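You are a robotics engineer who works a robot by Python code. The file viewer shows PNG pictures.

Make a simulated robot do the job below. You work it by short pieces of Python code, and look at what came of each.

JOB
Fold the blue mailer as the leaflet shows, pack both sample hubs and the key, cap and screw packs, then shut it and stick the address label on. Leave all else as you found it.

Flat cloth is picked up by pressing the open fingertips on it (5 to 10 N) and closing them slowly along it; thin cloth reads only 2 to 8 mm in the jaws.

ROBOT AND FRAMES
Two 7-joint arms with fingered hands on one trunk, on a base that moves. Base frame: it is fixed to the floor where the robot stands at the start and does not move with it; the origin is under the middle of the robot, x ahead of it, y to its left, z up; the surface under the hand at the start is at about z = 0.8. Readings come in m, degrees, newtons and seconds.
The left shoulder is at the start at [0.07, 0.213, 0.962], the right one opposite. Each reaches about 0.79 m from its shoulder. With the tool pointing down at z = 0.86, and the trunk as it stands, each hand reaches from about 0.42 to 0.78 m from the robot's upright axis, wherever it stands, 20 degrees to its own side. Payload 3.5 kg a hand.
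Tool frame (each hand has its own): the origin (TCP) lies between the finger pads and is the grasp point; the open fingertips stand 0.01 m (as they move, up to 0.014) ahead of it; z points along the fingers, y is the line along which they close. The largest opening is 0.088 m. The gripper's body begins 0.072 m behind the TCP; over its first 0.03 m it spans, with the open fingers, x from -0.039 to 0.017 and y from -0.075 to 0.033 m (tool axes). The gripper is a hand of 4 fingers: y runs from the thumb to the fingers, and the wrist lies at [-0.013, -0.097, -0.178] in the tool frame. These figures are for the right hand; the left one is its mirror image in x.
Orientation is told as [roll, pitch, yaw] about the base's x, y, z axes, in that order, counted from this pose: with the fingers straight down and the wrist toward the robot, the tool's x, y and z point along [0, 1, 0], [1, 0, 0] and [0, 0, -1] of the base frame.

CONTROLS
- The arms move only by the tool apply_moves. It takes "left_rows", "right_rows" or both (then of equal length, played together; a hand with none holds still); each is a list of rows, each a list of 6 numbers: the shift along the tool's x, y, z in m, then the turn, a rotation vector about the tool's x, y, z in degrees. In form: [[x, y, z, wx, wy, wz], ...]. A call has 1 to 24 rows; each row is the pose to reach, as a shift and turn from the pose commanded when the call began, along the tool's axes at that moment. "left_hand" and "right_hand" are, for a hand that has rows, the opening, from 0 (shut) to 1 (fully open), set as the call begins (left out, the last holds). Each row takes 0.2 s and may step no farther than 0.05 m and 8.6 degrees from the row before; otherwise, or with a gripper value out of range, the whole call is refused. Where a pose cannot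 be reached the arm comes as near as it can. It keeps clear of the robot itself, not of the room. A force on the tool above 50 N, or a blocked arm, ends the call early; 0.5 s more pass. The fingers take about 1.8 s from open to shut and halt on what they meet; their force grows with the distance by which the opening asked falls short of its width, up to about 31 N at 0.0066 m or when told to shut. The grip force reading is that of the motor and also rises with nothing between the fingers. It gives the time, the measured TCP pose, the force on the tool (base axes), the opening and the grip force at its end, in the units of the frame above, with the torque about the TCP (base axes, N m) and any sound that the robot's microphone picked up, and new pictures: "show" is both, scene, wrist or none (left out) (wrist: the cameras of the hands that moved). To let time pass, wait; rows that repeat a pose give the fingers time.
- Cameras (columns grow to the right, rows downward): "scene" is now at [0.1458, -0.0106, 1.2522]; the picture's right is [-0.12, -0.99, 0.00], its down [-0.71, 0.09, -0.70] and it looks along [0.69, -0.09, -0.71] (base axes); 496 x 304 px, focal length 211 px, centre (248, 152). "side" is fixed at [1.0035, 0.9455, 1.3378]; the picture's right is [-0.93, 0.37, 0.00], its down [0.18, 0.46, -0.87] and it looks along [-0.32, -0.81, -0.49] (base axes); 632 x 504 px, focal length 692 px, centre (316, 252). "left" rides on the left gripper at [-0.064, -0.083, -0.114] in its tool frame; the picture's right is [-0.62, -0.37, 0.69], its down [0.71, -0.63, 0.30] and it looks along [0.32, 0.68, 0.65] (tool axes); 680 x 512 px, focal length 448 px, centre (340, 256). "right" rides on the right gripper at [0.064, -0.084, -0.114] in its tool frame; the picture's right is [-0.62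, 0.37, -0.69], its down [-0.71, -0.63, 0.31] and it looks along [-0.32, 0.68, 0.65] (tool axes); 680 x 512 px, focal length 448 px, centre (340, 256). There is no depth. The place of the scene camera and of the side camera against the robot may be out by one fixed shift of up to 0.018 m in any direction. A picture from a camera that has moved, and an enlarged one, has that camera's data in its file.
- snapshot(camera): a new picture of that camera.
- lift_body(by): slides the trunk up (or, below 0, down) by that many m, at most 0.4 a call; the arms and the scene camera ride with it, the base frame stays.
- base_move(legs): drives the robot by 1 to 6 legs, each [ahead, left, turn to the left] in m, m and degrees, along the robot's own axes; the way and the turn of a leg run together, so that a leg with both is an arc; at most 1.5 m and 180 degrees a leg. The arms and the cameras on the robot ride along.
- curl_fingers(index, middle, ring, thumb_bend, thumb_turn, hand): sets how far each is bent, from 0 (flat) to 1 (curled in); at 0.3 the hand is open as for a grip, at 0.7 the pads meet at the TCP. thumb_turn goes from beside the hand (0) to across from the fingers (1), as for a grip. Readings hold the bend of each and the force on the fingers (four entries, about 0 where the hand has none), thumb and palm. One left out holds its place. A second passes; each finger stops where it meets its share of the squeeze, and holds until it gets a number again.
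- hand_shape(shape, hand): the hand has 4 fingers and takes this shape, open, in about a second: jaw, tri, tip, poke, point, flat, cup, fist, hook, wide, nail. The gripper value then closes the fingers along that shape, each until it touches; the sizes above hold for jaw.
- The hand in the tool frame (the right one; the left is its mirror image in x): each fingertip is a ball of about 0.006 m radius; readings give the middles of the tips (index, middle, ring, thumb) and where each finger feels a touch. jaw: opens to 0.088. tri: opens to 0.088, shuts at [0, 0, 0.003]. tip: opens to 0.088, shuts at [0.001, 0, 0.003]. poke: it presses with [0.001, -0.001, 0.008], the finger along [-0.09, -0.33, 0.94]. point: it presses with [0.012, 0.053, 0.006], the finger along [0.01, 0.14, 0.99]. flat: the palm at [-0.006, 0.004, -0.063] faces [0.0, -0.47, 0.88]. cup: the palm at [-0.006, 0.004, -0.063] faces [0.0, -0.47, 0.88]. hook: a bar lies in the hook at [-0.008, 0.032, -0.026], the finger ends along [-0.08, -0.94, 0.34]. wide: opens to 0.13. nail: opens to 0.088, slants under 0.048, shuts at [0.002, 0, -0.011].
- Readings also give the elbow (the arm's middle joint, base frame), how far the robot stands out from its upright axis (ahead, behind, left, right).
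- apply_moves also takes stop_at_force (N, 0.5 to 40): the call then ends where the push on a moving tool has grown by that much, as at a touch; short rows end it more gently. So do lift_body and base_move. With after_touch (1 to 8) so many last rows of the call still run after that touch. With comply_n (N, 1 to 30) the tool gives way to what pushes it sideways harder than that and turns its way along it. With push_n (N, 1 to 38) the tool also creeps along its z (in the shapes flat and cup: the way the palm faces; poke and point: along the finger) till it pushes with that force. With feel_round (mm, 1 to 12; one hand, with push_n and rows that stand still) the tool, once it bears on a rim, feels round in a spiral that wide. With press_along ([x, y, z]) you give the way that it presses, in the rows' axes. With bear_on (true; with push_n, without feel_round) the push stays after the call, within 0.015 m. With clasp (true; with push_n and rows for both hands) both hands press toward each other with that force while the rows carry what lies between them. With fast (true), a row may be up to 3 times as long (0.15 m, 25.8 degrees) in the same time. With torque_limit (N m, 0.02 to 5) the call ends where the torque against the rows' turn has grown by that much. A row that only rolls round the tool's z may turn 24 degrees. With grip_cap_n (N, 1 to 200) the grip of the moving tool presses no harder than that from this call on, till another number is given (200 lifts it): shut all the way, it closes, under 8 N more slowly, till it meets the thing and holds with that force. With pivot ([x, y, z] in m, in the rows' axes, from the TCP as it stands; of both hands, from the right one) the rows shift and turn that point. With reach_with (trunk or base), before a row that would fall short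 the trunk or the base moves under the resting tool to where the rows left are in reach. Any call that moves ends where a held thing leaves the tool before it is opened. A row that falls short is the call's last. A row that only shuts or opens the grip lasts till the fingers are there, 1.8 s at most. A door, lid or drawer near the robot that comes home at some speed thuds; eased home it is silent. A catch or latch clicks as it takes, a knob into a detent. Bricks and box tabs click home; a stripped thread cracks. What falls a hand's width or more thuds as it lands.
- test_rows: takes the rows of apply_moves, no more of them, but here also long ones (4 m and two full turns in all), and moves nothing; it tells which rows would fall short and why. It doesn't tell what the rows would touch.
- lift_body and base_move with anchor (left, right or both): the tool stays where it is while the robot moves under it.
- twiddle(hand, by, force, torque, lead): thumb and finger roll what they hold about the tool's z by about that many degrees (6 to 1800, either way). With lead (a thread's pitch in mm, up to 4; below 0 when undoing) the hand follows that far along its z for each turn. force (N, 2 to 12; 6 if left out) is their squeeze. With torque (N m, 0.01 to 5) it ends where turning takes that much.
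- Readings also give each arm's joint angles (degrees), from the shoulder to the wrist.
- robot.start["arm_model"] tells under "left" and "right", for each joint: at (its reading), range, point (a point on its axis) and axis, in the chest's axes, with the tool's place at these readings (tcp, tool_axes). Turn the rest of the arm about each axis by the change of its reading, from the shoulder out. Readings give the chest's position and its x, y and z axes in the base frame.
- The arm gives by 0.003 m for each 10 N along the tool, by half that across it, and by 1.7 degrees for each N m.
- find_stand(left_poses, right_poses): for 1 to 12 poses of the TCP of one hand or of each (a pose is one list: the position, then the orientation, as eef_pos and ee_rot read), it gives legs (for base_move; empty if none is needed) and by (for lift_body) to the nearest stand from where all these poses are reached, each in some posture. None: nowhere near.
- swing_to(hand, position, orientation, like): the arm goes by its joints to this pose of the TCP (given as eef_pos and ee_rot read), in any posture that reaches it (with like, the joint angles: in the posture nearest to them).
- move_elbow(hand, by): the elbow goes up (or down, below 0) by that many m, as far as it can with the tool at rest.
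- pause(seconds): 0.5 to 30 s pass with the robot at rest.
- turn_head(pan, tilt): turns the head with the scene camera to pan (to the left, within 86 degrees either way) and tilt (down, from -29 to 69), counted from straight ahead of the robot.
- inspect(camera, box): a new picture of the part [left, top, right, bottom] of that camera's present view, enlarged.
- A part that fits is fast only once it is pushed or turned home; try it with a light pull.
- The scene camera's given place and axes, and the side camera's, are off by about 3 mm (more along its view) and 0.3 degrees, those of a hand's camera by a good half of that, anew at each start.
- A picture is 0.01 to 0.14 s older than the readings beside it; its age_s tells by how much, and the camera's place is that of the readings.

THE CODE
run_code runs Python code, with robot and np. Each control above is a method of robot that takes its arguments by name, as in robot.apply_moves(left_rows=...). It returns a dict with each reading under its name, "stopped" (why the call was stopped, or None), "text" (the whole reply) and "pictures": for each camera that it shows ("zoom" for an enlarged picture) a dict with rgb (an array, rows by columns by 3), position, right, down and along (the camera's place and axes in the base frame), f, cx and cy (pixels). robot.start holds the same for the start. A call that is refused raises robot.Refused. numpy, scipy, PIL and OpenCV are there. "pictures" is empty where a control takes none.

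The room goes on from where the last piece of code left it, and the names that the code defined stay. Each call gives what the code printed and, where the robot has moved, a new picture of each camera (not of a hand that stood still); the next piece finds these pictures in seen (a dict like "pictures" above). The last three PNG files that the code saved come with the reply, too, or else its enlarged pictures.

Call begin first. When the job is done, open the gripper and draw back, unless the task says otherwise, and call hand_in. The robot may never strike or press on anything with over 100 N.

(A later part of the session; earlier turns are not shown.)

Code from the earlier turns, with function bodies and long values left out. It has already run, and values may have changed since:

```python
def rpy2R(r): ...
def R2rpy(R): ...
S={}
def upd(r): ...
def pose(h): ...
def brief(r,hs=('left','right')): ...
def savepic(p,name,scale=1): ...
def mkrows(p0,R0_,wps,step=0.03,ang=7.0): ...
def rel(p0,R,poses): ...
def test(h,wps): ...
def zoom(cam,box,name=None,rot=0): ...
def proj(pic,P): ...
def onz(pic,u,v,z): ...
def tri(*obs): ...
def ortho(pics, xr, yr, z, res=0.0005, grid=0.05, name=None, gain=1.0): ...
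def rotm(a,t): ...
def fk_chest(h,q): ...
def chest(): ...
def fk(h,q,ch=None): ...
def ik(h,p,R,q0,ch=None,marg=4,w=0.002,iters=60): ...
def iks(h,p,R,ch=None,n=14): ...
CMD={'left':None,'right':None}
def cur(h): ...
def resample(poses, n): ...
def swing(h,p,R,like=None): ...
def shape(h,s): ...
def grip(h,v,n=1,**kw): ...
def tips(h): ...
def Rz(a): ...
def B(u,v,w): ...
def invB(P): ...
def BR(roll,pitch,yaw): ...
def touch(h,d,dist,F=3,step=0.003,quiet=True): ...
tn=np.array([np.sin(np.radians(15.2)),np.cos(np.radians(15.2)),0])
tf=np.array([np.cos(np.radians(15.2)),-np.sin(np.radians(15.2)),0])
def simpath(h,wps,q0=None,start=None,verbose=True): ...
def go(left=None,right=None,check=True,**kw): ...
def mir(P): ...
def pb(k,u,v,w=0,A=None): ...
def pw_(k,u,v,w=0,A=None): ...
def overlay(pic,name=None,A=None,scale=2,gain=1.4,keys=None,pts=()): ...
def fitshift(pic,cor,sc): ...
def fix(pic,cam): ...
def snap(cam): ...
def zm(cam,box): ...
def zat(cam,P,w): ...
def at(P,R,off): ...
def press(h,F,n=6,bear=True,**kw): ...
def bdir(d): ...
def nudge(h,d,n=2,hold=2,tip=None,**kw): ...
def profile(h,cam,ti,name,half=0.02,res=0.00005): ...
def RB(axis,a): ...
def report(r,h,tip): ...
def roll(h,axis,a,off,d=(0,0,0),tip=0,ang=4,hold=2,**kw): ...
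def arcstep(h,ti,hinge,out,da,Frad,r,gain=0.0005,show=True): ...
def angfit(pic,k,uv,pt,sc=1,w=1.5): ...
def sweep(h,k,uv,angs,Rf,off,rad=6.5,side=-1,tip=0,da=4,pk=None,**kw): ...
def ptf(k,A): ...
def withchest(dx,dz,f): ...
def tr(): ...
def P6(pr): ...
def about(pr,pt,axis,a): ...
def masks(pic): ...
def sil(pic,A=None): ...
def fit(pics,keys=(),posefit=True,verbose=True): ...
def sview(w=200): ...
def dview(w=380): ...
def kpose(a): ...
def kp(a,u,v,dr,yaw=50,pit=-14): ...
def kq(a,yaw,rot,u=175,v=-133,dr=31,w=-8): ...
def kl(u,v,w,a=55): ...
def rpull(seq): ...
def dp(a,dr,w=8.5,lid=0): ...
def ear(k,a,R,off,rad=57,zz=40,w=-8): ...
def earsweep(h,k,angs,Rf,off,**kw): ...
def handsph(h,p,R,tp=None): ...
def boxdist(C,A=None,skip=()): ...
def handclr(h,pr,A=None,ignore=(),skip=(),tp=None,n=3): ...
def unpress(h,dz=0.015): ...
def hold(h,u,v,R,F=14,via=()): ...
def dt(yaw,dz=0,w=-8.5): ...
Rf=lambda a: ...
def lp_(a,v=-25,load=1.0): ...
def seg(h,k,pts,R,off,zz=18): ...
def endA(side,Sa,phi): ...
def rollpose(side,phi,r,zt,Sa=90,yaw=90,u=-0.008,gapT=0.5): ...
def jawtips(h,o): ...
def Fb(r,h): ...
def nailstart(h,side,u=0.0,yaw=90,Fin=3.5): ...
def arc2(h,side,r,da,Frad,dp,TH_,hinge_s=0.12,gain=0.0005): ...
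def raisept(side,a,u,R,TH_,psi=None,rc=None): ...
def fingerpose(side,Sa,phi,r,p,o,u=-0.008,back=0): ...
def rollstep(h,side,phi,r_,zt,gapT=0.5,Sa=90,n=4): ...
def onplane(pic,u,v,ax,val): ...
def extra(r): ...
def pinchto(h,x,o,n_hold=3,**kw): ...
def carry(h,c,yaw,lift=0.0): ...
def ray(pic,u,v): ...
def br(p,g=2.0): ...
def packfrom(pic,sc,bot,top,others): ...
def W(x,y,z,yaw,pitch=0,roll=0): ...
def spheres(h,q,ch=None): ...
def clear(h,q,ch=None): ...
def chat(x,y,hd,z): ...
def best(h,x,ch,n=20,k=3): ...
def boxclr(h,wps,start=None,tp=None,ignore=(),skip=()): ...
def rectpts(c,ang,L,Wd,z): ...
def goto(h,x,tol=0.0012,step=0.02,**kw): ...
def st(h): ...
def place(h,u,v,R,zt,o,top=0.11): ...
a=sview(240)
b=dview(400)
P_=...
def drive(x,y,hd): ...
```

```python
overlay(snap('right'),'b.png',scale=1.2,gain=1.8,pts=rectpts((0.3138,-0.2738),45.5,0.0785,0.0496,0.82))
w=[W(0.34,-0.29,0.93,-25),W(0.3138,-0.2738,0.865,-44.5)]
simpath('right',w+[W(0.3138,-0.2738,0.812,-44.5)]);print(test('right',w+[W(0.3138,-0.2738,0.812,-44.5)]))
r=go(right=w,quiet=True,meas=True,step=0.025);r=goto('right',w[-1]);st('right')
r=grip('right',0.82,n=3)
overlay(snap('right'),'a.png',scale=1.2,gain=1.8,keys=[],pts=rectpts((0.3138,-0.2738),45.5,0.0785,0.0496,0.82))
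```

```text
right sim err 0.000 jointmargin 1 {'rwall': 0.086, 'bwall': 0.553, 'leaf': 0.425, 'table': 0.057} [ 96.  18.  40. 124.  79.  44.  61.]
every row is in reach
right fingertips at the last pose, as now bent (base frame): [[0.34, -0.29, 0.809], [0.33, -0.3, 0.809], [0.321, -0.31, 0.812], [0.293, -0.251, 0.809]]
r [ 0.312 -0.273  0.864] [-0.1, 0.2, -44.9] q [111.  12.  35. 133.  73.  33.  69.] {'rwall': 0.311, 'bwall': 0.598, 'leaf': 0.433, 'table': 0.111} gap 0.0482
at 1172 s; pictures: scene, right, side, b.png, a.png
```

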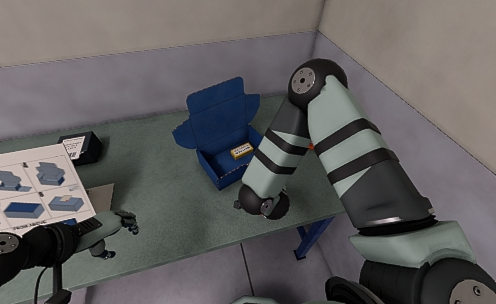

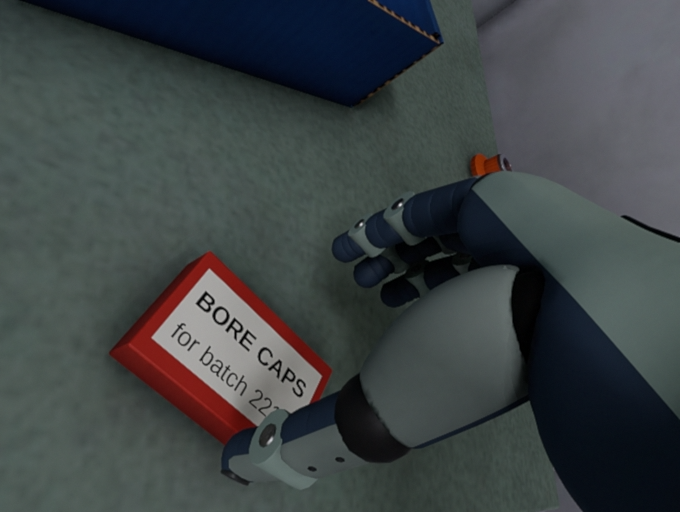

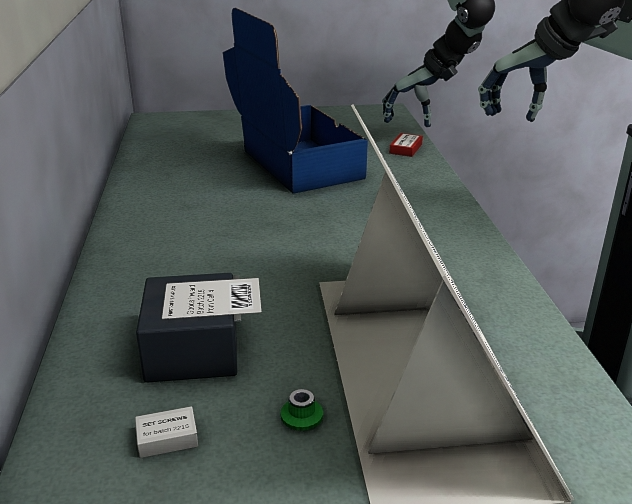

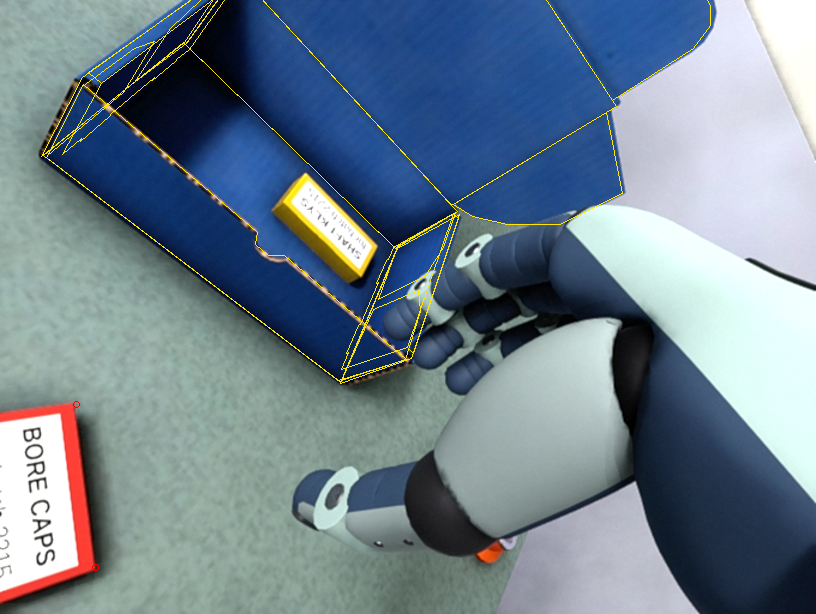

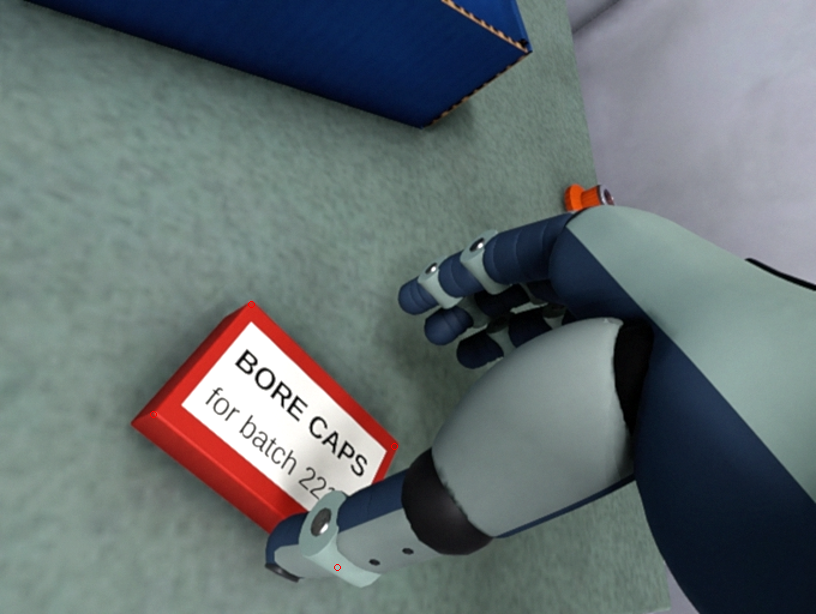

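```python
r=goto('right',W(0.3145,-0.273,0.84,-44.5))
r=go(right=[W(0.3145,-0.273,0.8135,-44.5)],quiet=True,step=0.008,hold=1,stop_at_force=4);report(r,'right',None)
r=grip('right',0.0,n=2,grip_cap_n=12);report(r,'right',None);print(S['right_finger_gap'],pose('right')[0]);zg=pose('right')[0][2]-0.8
r=go(right=[W(0.3145,-0.273,0.86,-44.5)],quiet=True,step=0.012,hold=1,meas=True);st('right')
if S['right_finger_gap']>0.035:
    r=go(right=[W(0.36,-0.25,0.925,-25),(B(-0.06,0.048,0.125),BR(0,0,0)),(B(0.014,0.048,0.115),BR(0,0,0))],quiet=True,step=0.02,meas=True);st('right')
    place('right',0.018,0.048,BR(0,0,0),zg+0.003,0.64)
    r=go(right=[(B(-0.03,0.0,0.13),BR(0,0,0))],quiet=True);st('right')
```

```text
r tip [-203.6   -9.3    9.2 -265.5   50.    10. ] F [ 0.3 -1.1  0. ] [0.0, 0.0, 0.0, 0.0, 0.1, 0.0] 
r tip [-214.4    4.3    9.8 -256.5   41.9    9.6] F [-0.  -0.   0.1] [4.8, 2.9, 1.3, 0.0, 9.2, 0.0] 
0.0442 [ 0.3157 -0.2725  0.8129]
r [ 0.313 -0.274  0.86 ] [0.3, 0.4, -44.3] q [112.   8.  30. 133.  67.  33.  69.] {'rwall': 0.311, 'bwall': 0.598, 'leaf': 0.433, 'table': 0.105} gap 0.043
r [ 0.566 -0.236  0.916] [-0.3, 0.2, 4.5] q [112.  20.  35.  82.  24.   4. -32.] {'rwall': 0.277, 'bwall': 0.356, 'leaf': 0.36, 'table': 0.162} gap 0.0428
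touch z 0.0167 stopped in row 6 (right hand): the force on the tool changed by as much as was asked; the commanded pose now lies on the row's line, as far along as the tool got
r tip [ 51.   54.2  12.6 -17.7  46.1  13.9] F [-0.1 -0.2  0. ] [0.0, 0.1, 0.1, 0.0, 0.1, 0.1] 
r tip [ 49.7  54.7 104.9 -18.9  46.5 106.2] F [-0.6  0.1 -0.2] [0.0, 0.0, 0.0, 0.0, 0.1, 0.0] 
r [ 0.518 -0.271  0.93 ] [0.2, -0.1, 5.0] q [120.  30.  31.  97.  23.   9. -36.] {'rwall': 0.222, 'bwall': 0.393, 'leaf': 0.416, 'table': 0.176} gap 0.0579
at 1192 s; pictures: scene, right, side
```

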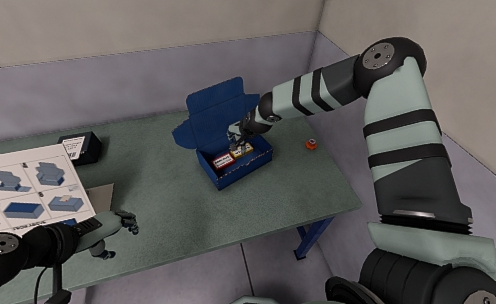

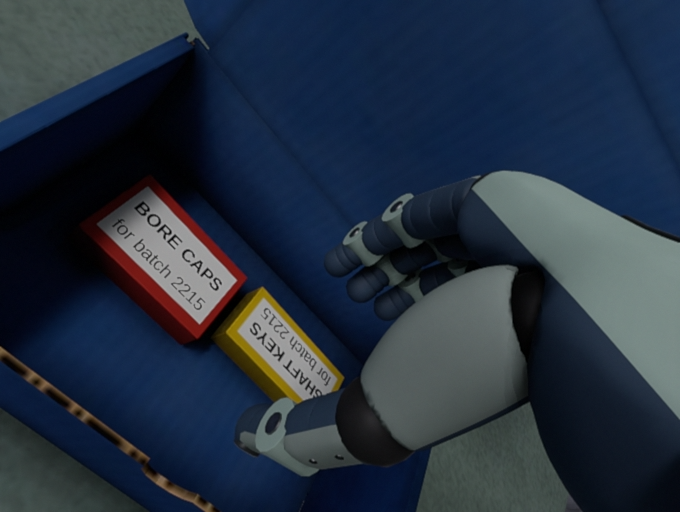

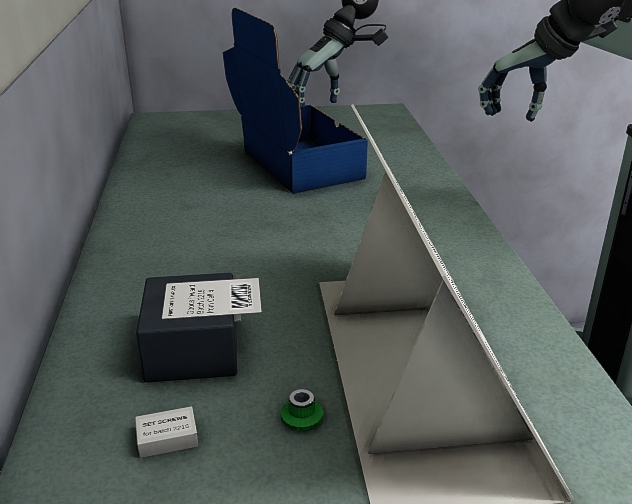

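```python
for yw in (0,30,45,60,80):
    x=(B(-0.026,-0.066,0.022),BR(0,0,yw));print(yw,handclr('right',x,tp=jawtips('right',0.42),skip=('base',),n=4));simpath('right',[(B(-0.026,-0.066,0.12),BR(0,0,yw)),x])
w=[W(0.49,-0.45,0.93,-15),W(0.4675,-0.5905,0.90,-30),W(0.4675,-0.5905,0.862,-30)]
simpath('right',w+[W(0.4675,-0.5905,0.819,-30)])
for x in w:
    r=go(right=[x],quiet=True,meas=True,step=0.025);st('right')
r=goto('right',w[-1])
def circ(c,r_,z,n=12): return [np.array([c[0]+r_*np.cos(t),c[1]+r_*np.sin(t),z]) for t in np.linspace(0,2*np.pi,n,endpoint=False)]
cO=np.array([0.4675,-0.5905])
pic=snap('right');overlay(pic,'a.png',scale=1.3,gain=1.6,keys=[],pts=circ(cO,0.0235,0.806)+circ(cO,0.013,0.827))
```

```text
0 [(1, 'F', 'th'), (12, 'table', 't1'), (13, 'IR', 'f2'), (16, 'PR', 'f2')]
right sim err 0.000 jointmargin 51 {'rwall': 0.195, 'bwall': 0.36, 'leaf': 0.437, 'table': 0.067} [101.  32.  28.  78.   7.   5. -48.]
30 [(7, 'F', 'th'), (12, 'table', 't1'), (13, 'IR', 'th'), (20, 'PR', 'th')]
right sim err 0.000 jointmargin 51 {'rwall': 0.192, 'bwall': 0.357, 'leaf': 0.446, 'table': 0.067} [ 96.  33.  27.  64.  -6. -21. -73.]
45 [(5, 'IR', 'th'), (12, 'FeR', 'th'), (12, 'table', 't1'), (14, 'PR', 'th')]
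right sim err 0.000 jointmargin 51 {'rwall': 0.197, 'bwall': 0.357, 'leaf': 0.442, 'table': 0.067} [ 92.  31.  28.  53. -10. -37. -82.]
60 [(-2, 'IR', 'th'), (6, 'FeR', 'th'), (8, 'SR', 'th'), (9, 'PR', 'th')]
right sim err 0.000 jointmargin 35 {'rwall': 0.2, 'bwall': 0.354, 'leaf': 0.439, 'table': 0.067} [ 84.  27.  31.  37. -13. -55. -90.]
80 [(-6, 'IR', 'th'), (1, 'FeR', 'th'), (3, 'SR', 'th'), (6, 'PR', 'th')]
right sim err 0.012 jointmargin 9 {'rwall': 0.203, 'bwall': 0.332, 'leaf': 0.439, 'table': 0.07} [  75.   18.   39.   11.   -0.  -77. -116.]
right sim err 0.000 jointmargin 45 {'rwall': 0.102, 'bwall': 0.361, 'leaf': 0.442, 'table': 0.064} [ 99.  50.  22.  63.  10.  -0. -36.]
r [ 0.482 -0.451  0.931] [-0.5, 0.0, -14.9] q [128.  47.  20.  95.  25.   8. -37.] {'rwall': 0.136, 'bwall': 0.385, 'leaf': 0.558, 'table': 0.175} gap 0.0579
r [ 0.46  -0.588  0.899] [0.2, 0.0, -29.8] q [120.  54.  17.  76.  21.   1. -37.] {'rwall': 0.101, 'bwall': 0.37, 'leaf': 0.675, 'table': 0.147} gap 0.0579
r [ 0.468 -0.591  0.862] [0.1, -0.2, -30.4] q [110.  52.  19.  70.  16.   2. -35.] {'rwall': 0.101, 'bwall': 0.362, 'leaf': 0.674, 'table': 0.108} gap 0.0579
at 1200 s; pictures: scene, right, side, a.png
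```

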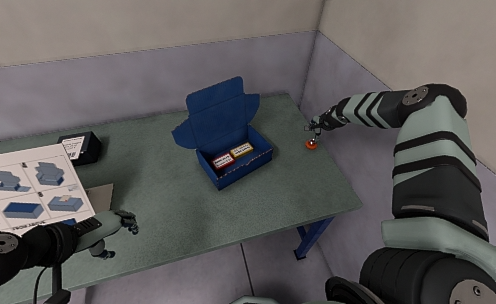

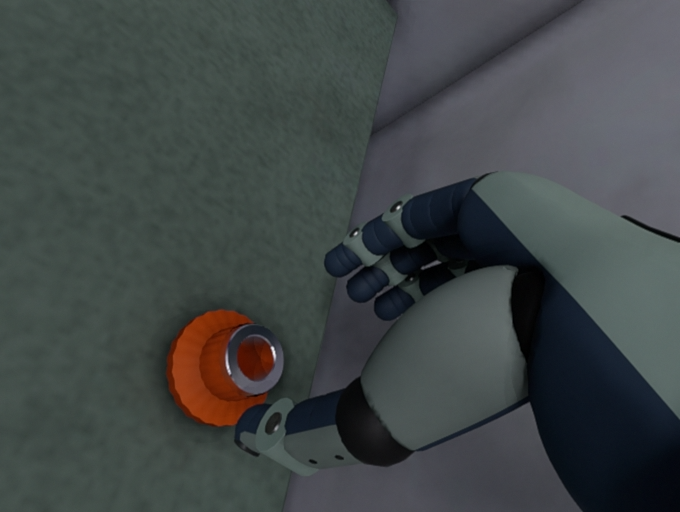

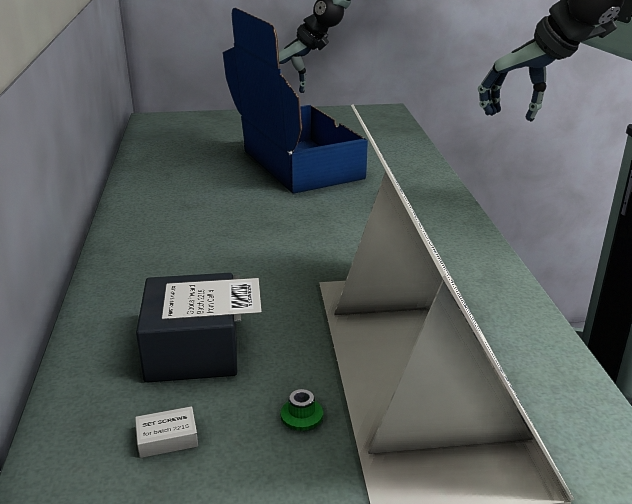

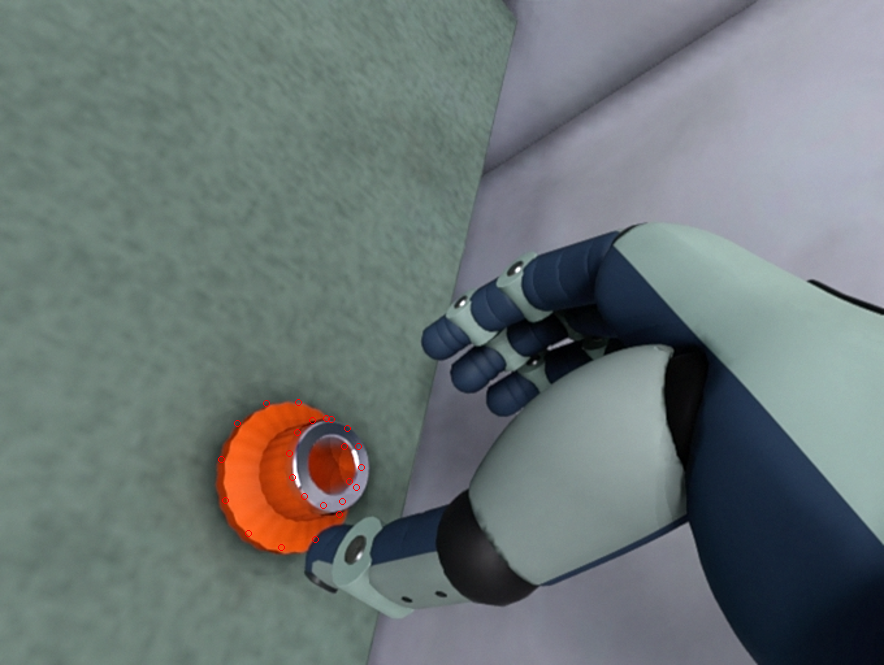

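```python
shape('right','tri');r=grip('right',0.58,n=4);print(S['right_fingertips'])
tp=np.array(S['right_fingertips']);xo=(tp[0,0]+tp[1,0])/2*0.5+tp[3,0]*0.5;print(xo)
R=rpy2R([0,0,-30]);g=np.r_[cO,0]-R@np.array([xo,0,0])
r=goto('right',(g+[0,0,0.848],R))
r=go(right=[(g+[0,0,0.8205],R)],quiet=True,step=0.008,hold=1,stop_at_force=4);print(r['stopped'])
r=grip('right',0.0,n=2,grip_cap_n=12);print(S['right_finger_gap'],pose('right')[0],S['right_finger forces']);zg=pose('right')[0][2]-0.8
r=go(right=[(g+[0,0,0.86],R)],quiet=True,step=0.01,hold=2,meas=True);st('right');print(S['right_finger forces'],Fb(r,'right'))
```

```text
[[0.0074, 0.0324, 0.0039], [-0.0066, 0.0311, 0.0038], [-0.0208, -0.0054, -0.0452], [-0.0002, -0.032, 0.0013]]
0.00010000000000000009
None
0.0194 [ 0.4686 -0.5912  0.8196] [1.9, 2.1, 0.0, 0.1, 4.4, 0.1]
r [ 0.468 -0.59   0.861] [0.1, 0.1, -30.0] q [111.  51.  18.  70.  16.   1. -35.] {'rwall': 0.102, 'bwall': 0.363, 'leaf': 0.674, 'table': 0.107} gap 0.0165
[5.3, 6.6, 0.0, 0.1, 10.4, 0.0] [ 0.2353  0.2913 -0.95  ]
at 1208 s; pictures: scene, right, side
```

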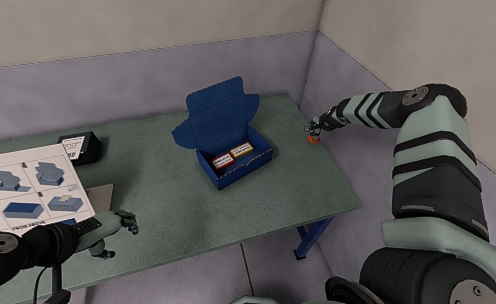

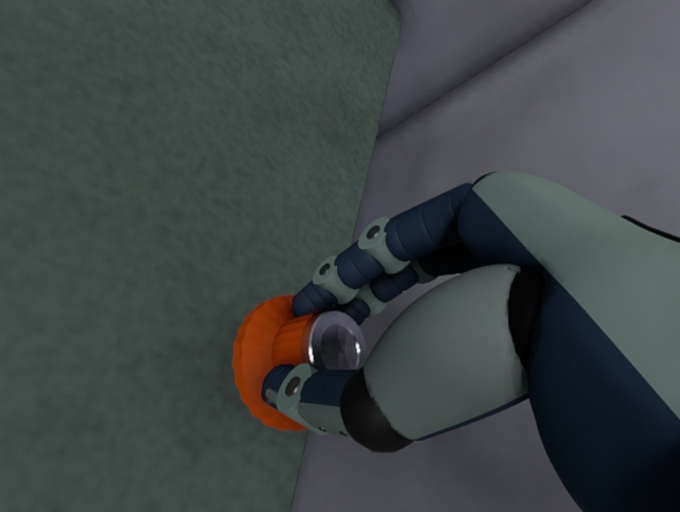

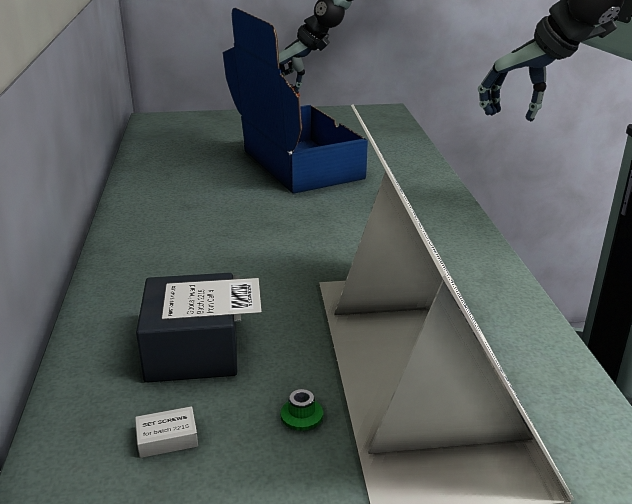

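```python
a=zat('scene',B(0.03,0,0.08),170);b=dview(400);fit([a,b],['K','lid'],posefit=True)
r=go(right=[W(0.47,-0.58,0.92,-25),W(0.50,-0.45,0.93,5),(B(-0.026,-0.064,0.125),BR(0,0,30))],quiet=True,step=0.02,meas=True);st('right')
def place(h,u,v,R,zt,o,top=0.12,z0=0.095):
    r=goto(h,(B(u,v,z0),R));r=go(**{h:[(B(u,v,zt+0.008),R)]},quiet=True,step=0.012,hold=1)
    r=touch(h,[0,0,-1],0.014,F=1.5,step=0.002);print('touch',np.round(invB(pose(h)[0]),4),r['stopped'])
    r=grip(h,o,n=3,grip_cap_n=200);report(r,h,None)
    p,R2=pose(h);r=go(**{h:[(np.r_[p[:2],0.8+top],R2)]},quiet=True,step=0.015,meas=True);report(r,h,None)
place('right',-0.027,-0.064,BR(0,0,30),zg+0.003,0.40)
r=go(right=[(B(-0.12,-0.06,0.16),BR(0,0,10))],quiet=True);st('right')
savepic(br(zat('scene',B(0.0,0,0.03),110),1.8),'a.png',1.5)
```

```text
fit c [ 0.5508 -0.2699] yaw 5.01 {'K': 87.3, 'lid': -0.6} cost 344
r [ 0.541 -0.339  0.925] [-0.2, 0.2, 35.0] q [115.  34.  22.  75.   1. -23. -68.] {'rwall': 0.2, 'bwall': 0.349, 'leaf': 0.495, 'table': 0.171} gap 0.0165
touch [-0.0289 -0.0634  0.0235] stopped in row 6 (right hand): the force on the tool changed by as much as was asked; the commanded pose now lies on the row's line, as far along as the tool got
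r tip [-13.8 -45.2  21.1 -49.8 -76.7  20.2] F [-0.3  0.1  0.1] [0.1, 0.6, 0.0, 0.0, 0.1, 0.0] 
r tip [-13.7 -46.3 117.6 -49.7 -77.8 116.7] F [-0.5 -0.1 -0.2] [0.0, 0.0, 0.0, 0.1, 0.0, 0.0] 
r [ 0.434 -0.336  0.958] [0.1, -0.1, 14.8] q [140.  44.  12. 114.  13.   5. -54.] {'rwall': 0.14, 'bwall': 0.455, 'leaf': 0.523, 'table': 0.204} gap 0.0347
at 1223 s; pictures: scene, right, side, a.png
```

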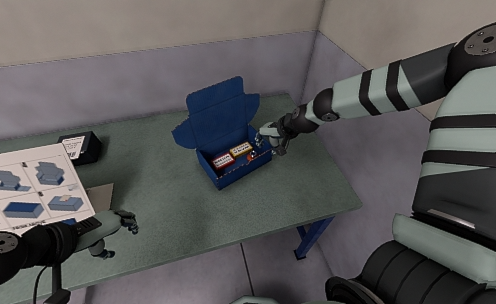

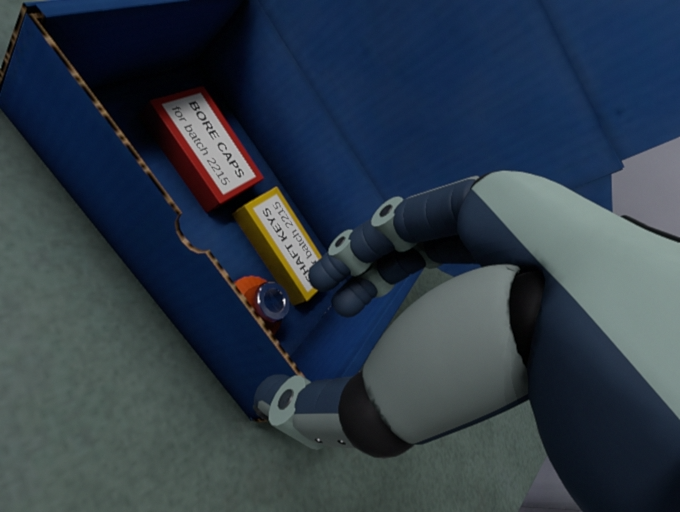

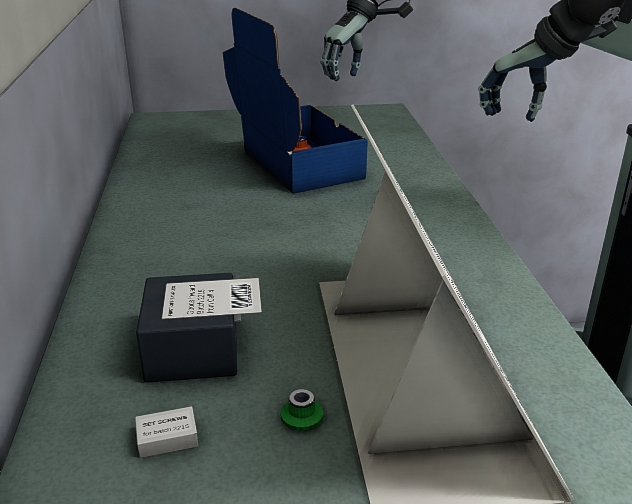

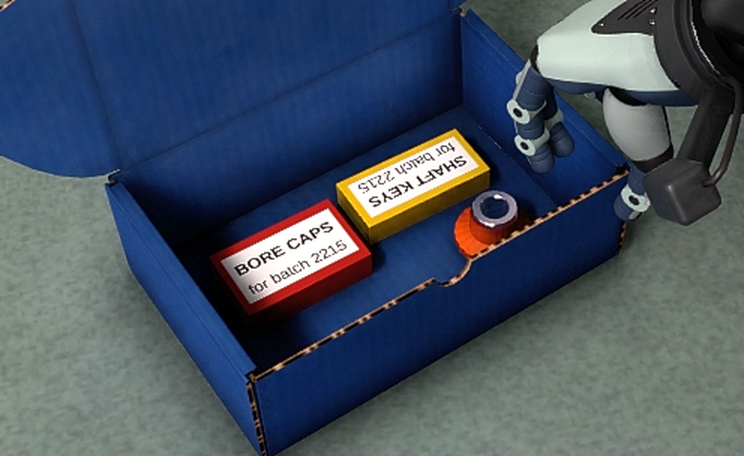

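```python
r=go(left=[W(0.30,-0.02,0.97,-60)],quiet=True,meas=True);st('left')
pics=[]
for i,(pan,tilt) in enumerate(((45,35),(75,45),(60,60))):
    r=upd(robot.turn_head(pan=pan,tilt=tilt));p_=snap('scene');pics.append(p_);savepic(br(p_,1.5),'abc'[i]+'.png',2)
```

```text
l [ 0.296 -0.017  0.971] [-0.2, 0.0, -60.1] q [127.  28.  50. 141.  28.  21. -45.] {'rwall': 0.624, 'bwall': 0.67, 'leaf': 0.328, 'table': 0.216} gap 0.0425
at 1228 s; pictures: scene, left, side, a.png, b.png, c.png
```

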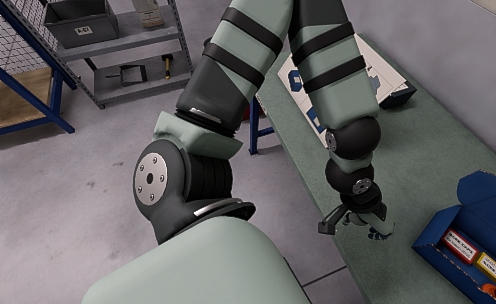

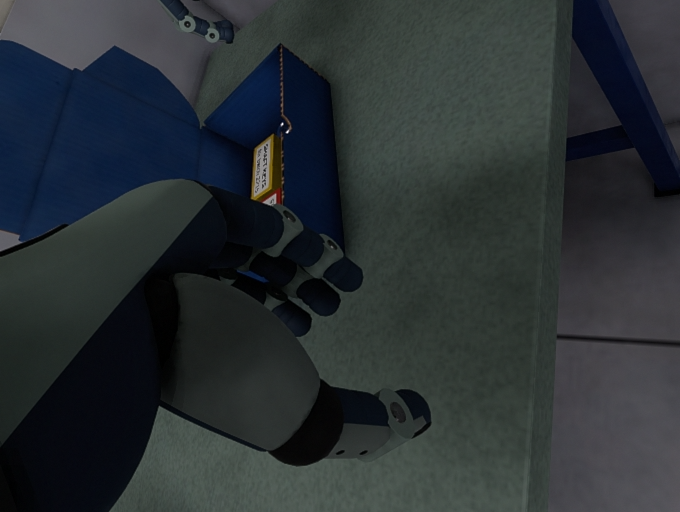

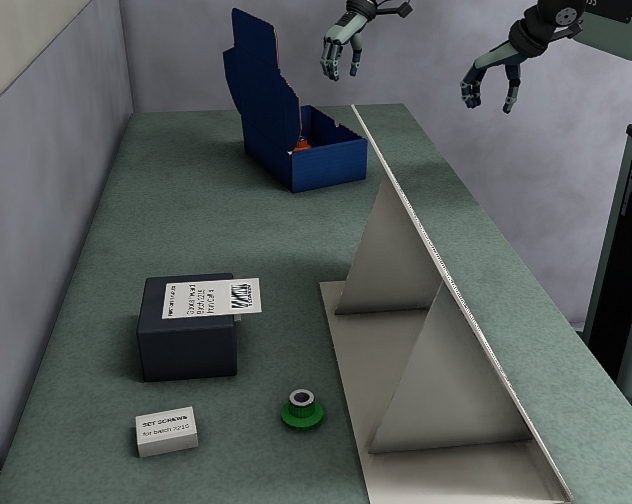

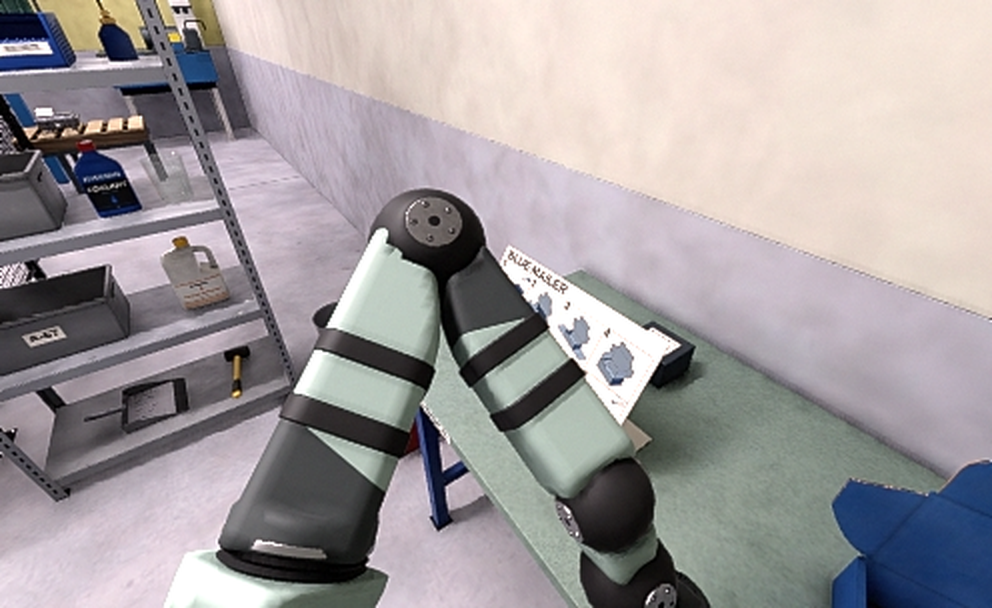

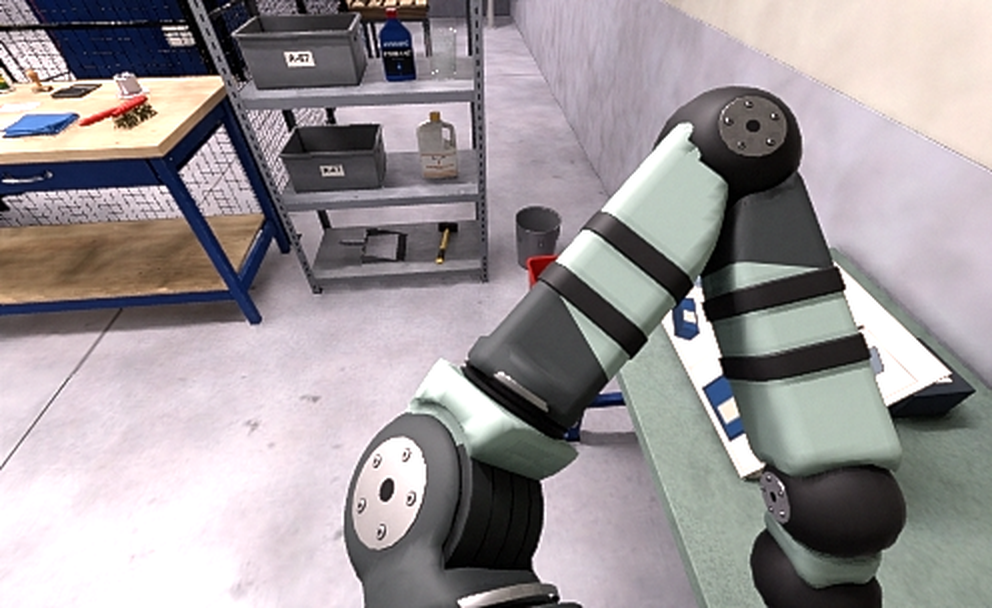

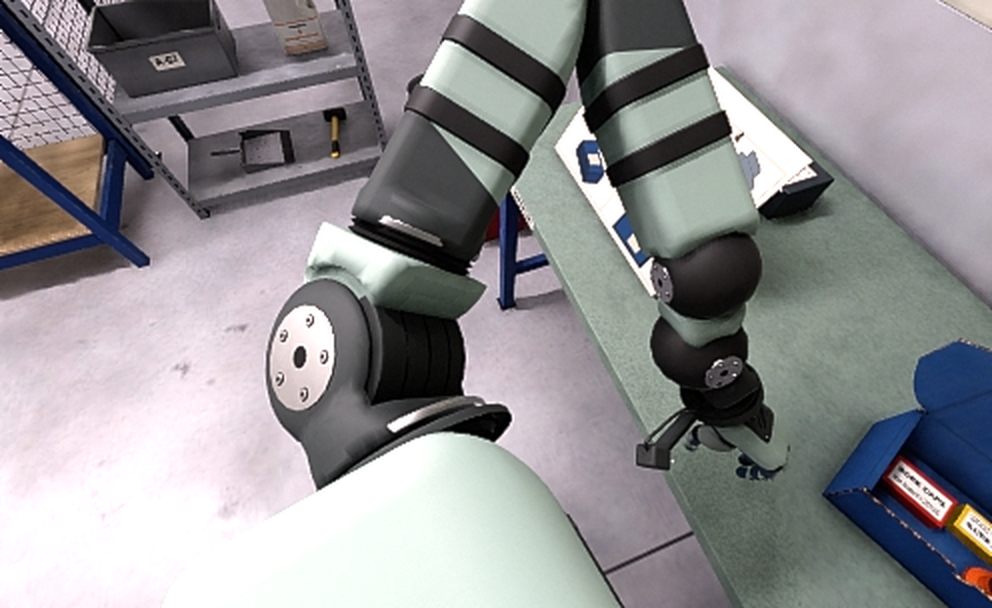

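```python
r=go(right=[W(0.33,-0.28,1.0,20)],quiet=True,meas=True);st('right')
def FN(f,n): return (tf[:2]*f+tn[:2]*n)
x,y=FN(-0.08,0.45);print(x,y)
drive(x,y,-15.2);st('left');st('right')
r=upd(robot.move_elbow(hand='left',by=-0.2));CMD['left']=None;st('left')
pics=[]
for i,(pan,tilt) in enumerate(((20,40),(50,45),(75,50))):
    r=upd(robot.turn_head(pan=pan,tilt=tilt));p_=snap('scene');pics.append(p_);savepic(br(p_,1.5),'abc'[i]+'.png',2)
```

```text
r [ 0.336 -0.273  1.001] [-0.3, 0.1, 19.9] q [159.  46.   9. 140.  21.  12. -48.] {'rwall': 0.121, 'bwall': 0.567, 'leaf': 0.51, 'table': 0.247} gap 0.0347
0.0407838108306042 0.4552325568038093
[0.037, 0.4561, -15.2] [0.039, 0.4543, 1.1952] [] None
l [0.377 0.394 0.971] [-0.1, 0.1, -70.3] q [127.  28.  50. 141.  28.  22. -45.] {'rwall': 1.041, 'bwall': 0.7, 'leaf': 0.229, 'table': 1.0} gap 0.0425
r [0.37  0.135 1.002] [-0.4, 0.3, 9.6] q [160.  46.   9. 139.  21.  12. -48.] {'rwall': 0.563, 'bwall': 0.641, 'leaf': 0.216, 'table': 0.247} gap 0.0347
l [0.377 0.394 0.972] [-0.1, 0.1, -70.3] q [ 77.  35. 112. 141.  81.  23. -47.] {'rwall': 1.04, 'bwall': 0.701, 'leaf': 0.229, 'table': 1.0} gap 0.0425
at 1240 s; pictures: scene, right, left, side, a.png, b.png, c.png
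```

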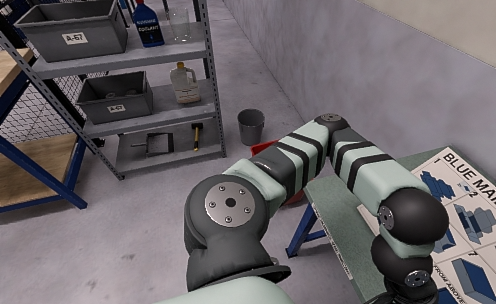

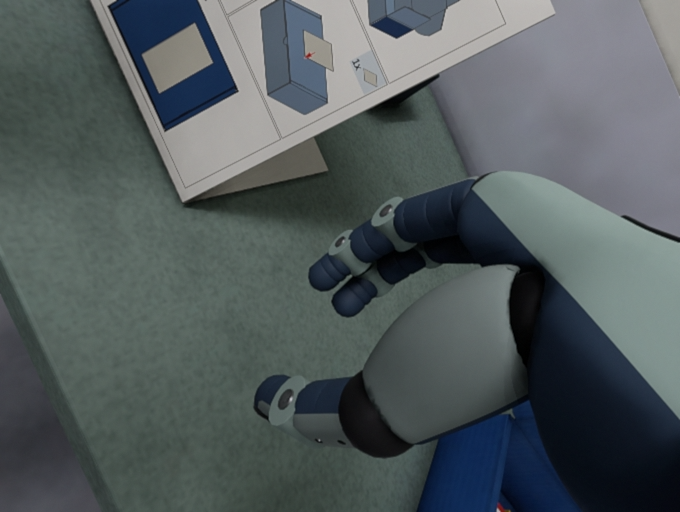

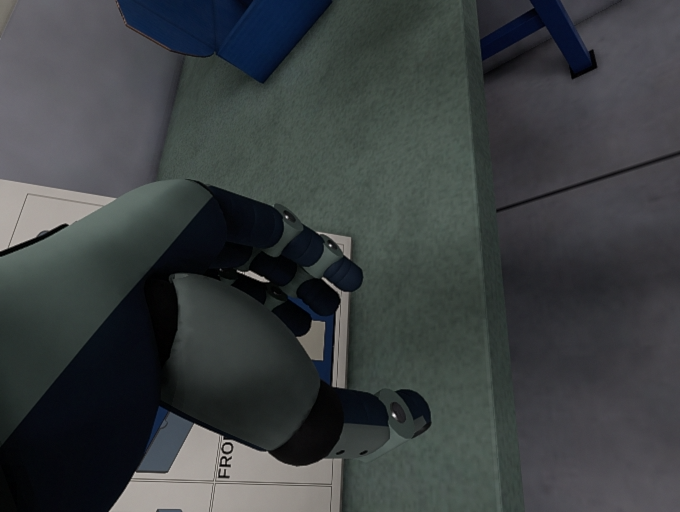

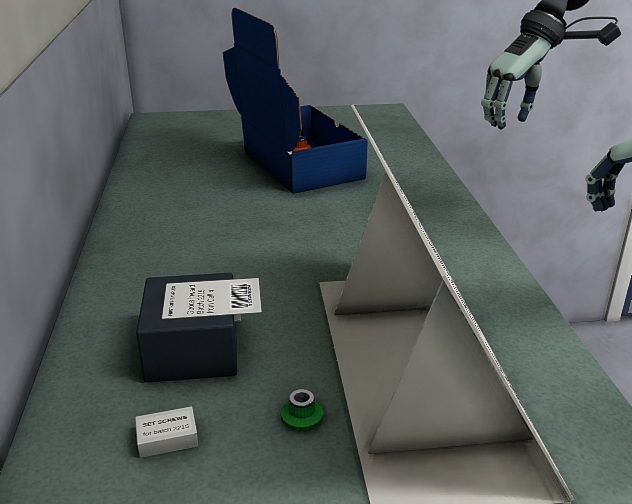

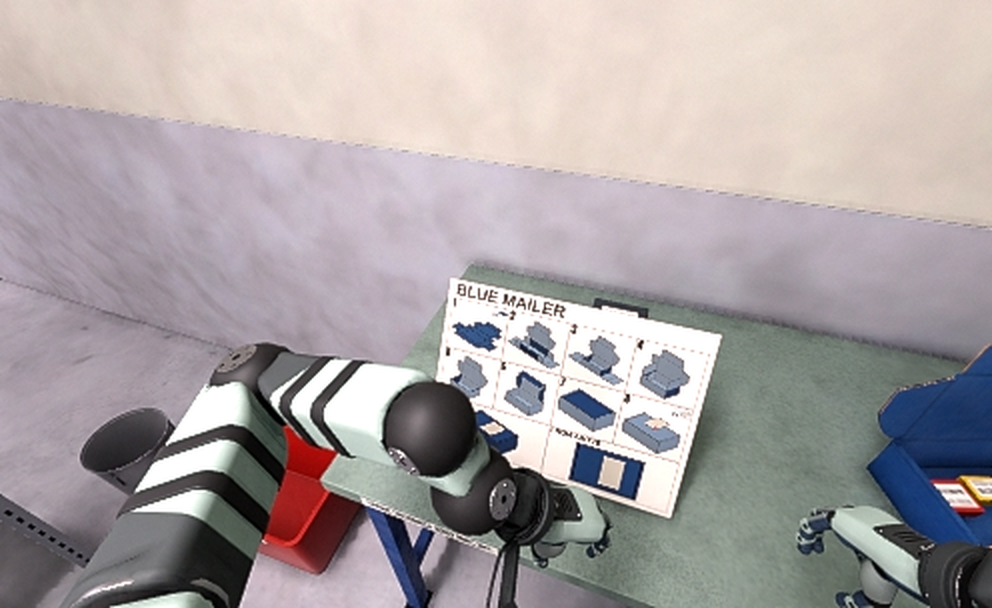

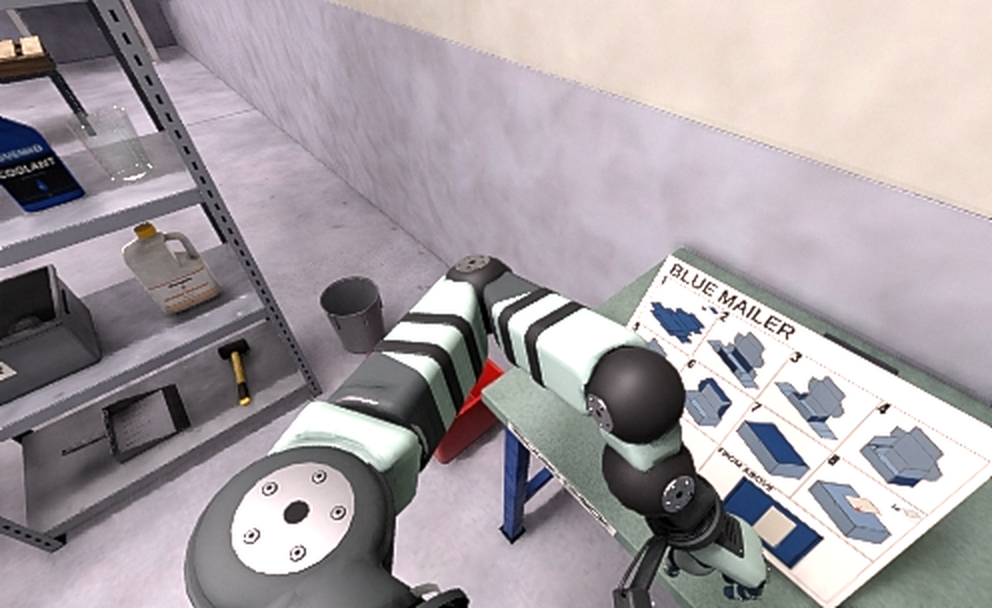

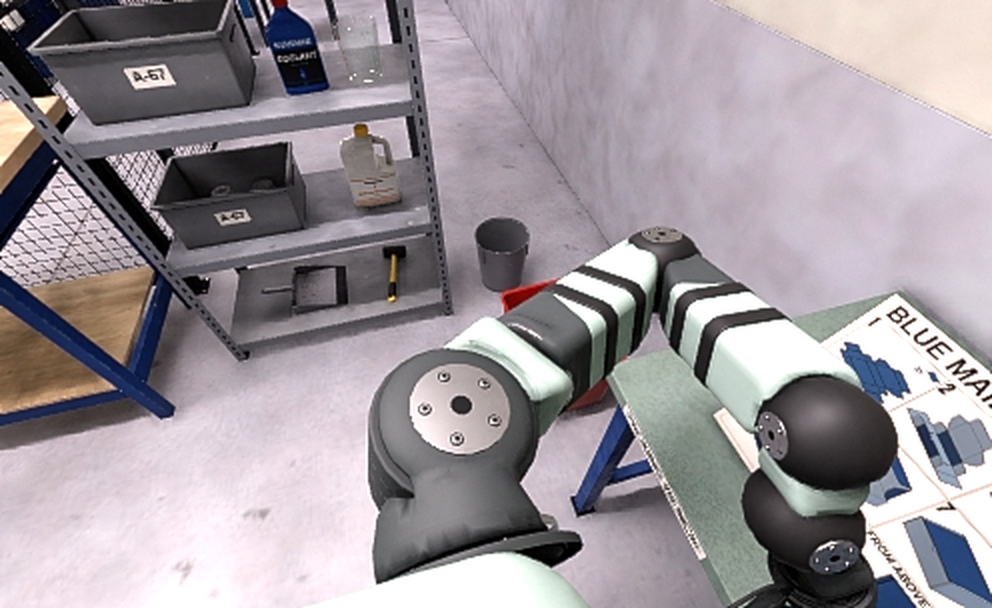

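```python
def fn(P): return np.round([P[:2]@tf[:2],P[:2]@tn[:2],P[2]],3)
A_,B_,C_=pics
for nm,pic,uv,z in (('tbl corner front',A_,(321,481),0.8),('tbl corner front',B_,(483,393),0.8),('tbl back',A_,(472,265),0.8),('tbl back',B_,(681,248),0.8),
   ('bin bottom near',A_,(320,572),0),('bin bottom near',B_,(441,462),0),('shelf leg R',B_,(318,395),0),('shelf leg R',C_,(449,313),0),('shelf leg L',C_,(244,357),0),('trash',B_,(362,350),0),('trash',C_,(502,288),0),('leg',B_,(511,538),0),('bench',C_,(168,415),0)):
    print(nm,fn(onz(pic,uv[0]/2,uv[1]/2,z)))
print('bin rim',[fn(onz(A_,u/2,v/2,0.25)) for u,v in((302,547),(328,500))],fn(onz(B_,502/2,366/2,0.25)),fn(onz(C_,503/2,297/2,0.25)))
P,e=tri((A_,302/2,547/2),(B_,436/2,455/2));print(fn(P),e)
r=upd(robot.turn_head(pan=40,tilt=60))
z=zat('scene',np.r_[FN(0.31,0.72),0.785],110);savepic(br(z,1.5),'a.png',2)
print(S['stands out'])
```

```text
tbl corner front [0.293 0.89  0.8  ]
tbl corner front [0.296 0.885 0.8  ]
tbl back [0.968 0.893 0.8  ]
tbl back [0.971 0.897 0.8  ]
bin bottom near [0.315 1.169 0.   ]
bin bottom near [0.31  1.175 0.   ]
shelf leg R [0.087 1.732 0.   ]
shelf leg R [0.094 1.741 0.   ]
shelf leg L [-0.767  1.734  0.   ]
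trash [0.335 1.829 0.   ]
trash [0.363 1.824 0.   ]
leg [0.337 0.826 0.   ]
bench [-1.014  1.535  0.   ]
bin rim [array([0.306, 1.14 , 0.25 ]), array([0.436, 1.153, 0.25 ])] [0.634 1.218 0.25 ] [0.292 1.561 0.25 ]
[0.145 0.762 0.971] [0.018430622278903783, 0.018430622278903543]
[0.46, 0.265, 0.43, 0.5]
at 1241 s; pictures: scene, side, a.png
```

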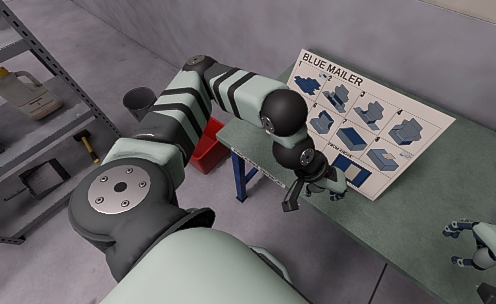

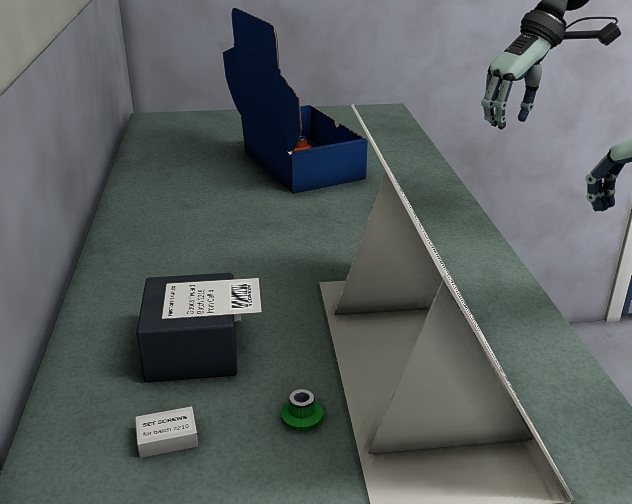

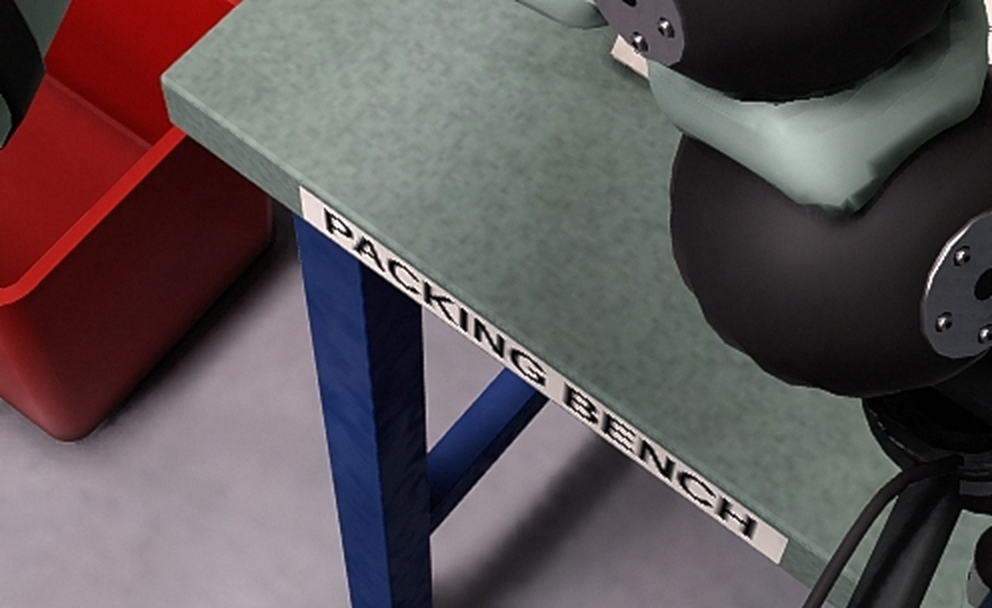

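```python
sd=snap('side')
def toRob(P,bx=0.098,by=-0.092,bh=3.3): return Rz(-bh)@(np.array(P)-[bx,by,0])
for uv in ((528,265),(545,130),(575,250),(590,165),(477,55),(560,82),(600,70)):
    o,d=ray(sd,*uv);o=toRob(o);d=Rz(-3.3)@d
    print(uv,[np.round(o+d*(yy-o[1])/d[1],3).tolist() for yy in (-0.1,-0.05,0.05,0.1)])
p,R,pts,_=fk('right',S['right_joint angles']);bx,by,bh=S['robot x, y, heading'];print([np.round(toRob(q,bx,by,bh),3).tolist() for q in pts],S['chest position'],S['trunk travel left (down, up)'])
```

```text
(528, 265) [[-0.104, -0.1, 0.487], [-0.056, -0.05, 0.526], [0.042, 0.05, 0.603], [0.091, 0.1, 0.642]]
(545, 130) [[-0.086, -0.1, 0.83], [-0.038, -0.05, 0.853], [0.058, 0.05, 0.899], [0.106, 0.1, 0.922]]
(575, 250) [[-0.249, -0.1, 0.495], [-0.194, -0.05, 0.533], [-0.083, 0.05, 0.61], [-0.028, 0.1, 0.648]]
(590, 165) [[-0.24, -0.1, 0.722], [-0.185, -0.05, 0.75], [-0.075, 0.05, 0.806], [-0.02, 0.1, 0.834]]
(477, 55) [[0.117, -0.1, 1.01], [0.156, -0.05, 1.025], [0.233, 0.05, 1.055], [0.272, 0.1, 1.069]]
(560, 82) [[-0.105, -0.1, 0.932], [-0.056, -0.05, 0.95], [0.042, 0.05, 0.987], [0.09, 0.1, 1.005]]
(600, 70) [[-0.212, -0.1, 0.945], [-0.158, -0.05, 0.963], [-0.051, 0.05, 0.999], [0.003, 0.1, 1.016]]
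[[0.07, -0.148, 1.194], [0.07, -0.216, 1.193], [0.091, -0.28, 1.251], [0.168, -0.426, 1.378], [0.293, -0.299, 1.243], [0.321, -0.275, 1.18], [0.351, -0.262, 1.136]] [0.0388, 0.4534, 1.1936] [-0.758, 0.082]
at 1241 s; pictures: none, as the robot has not moved
```

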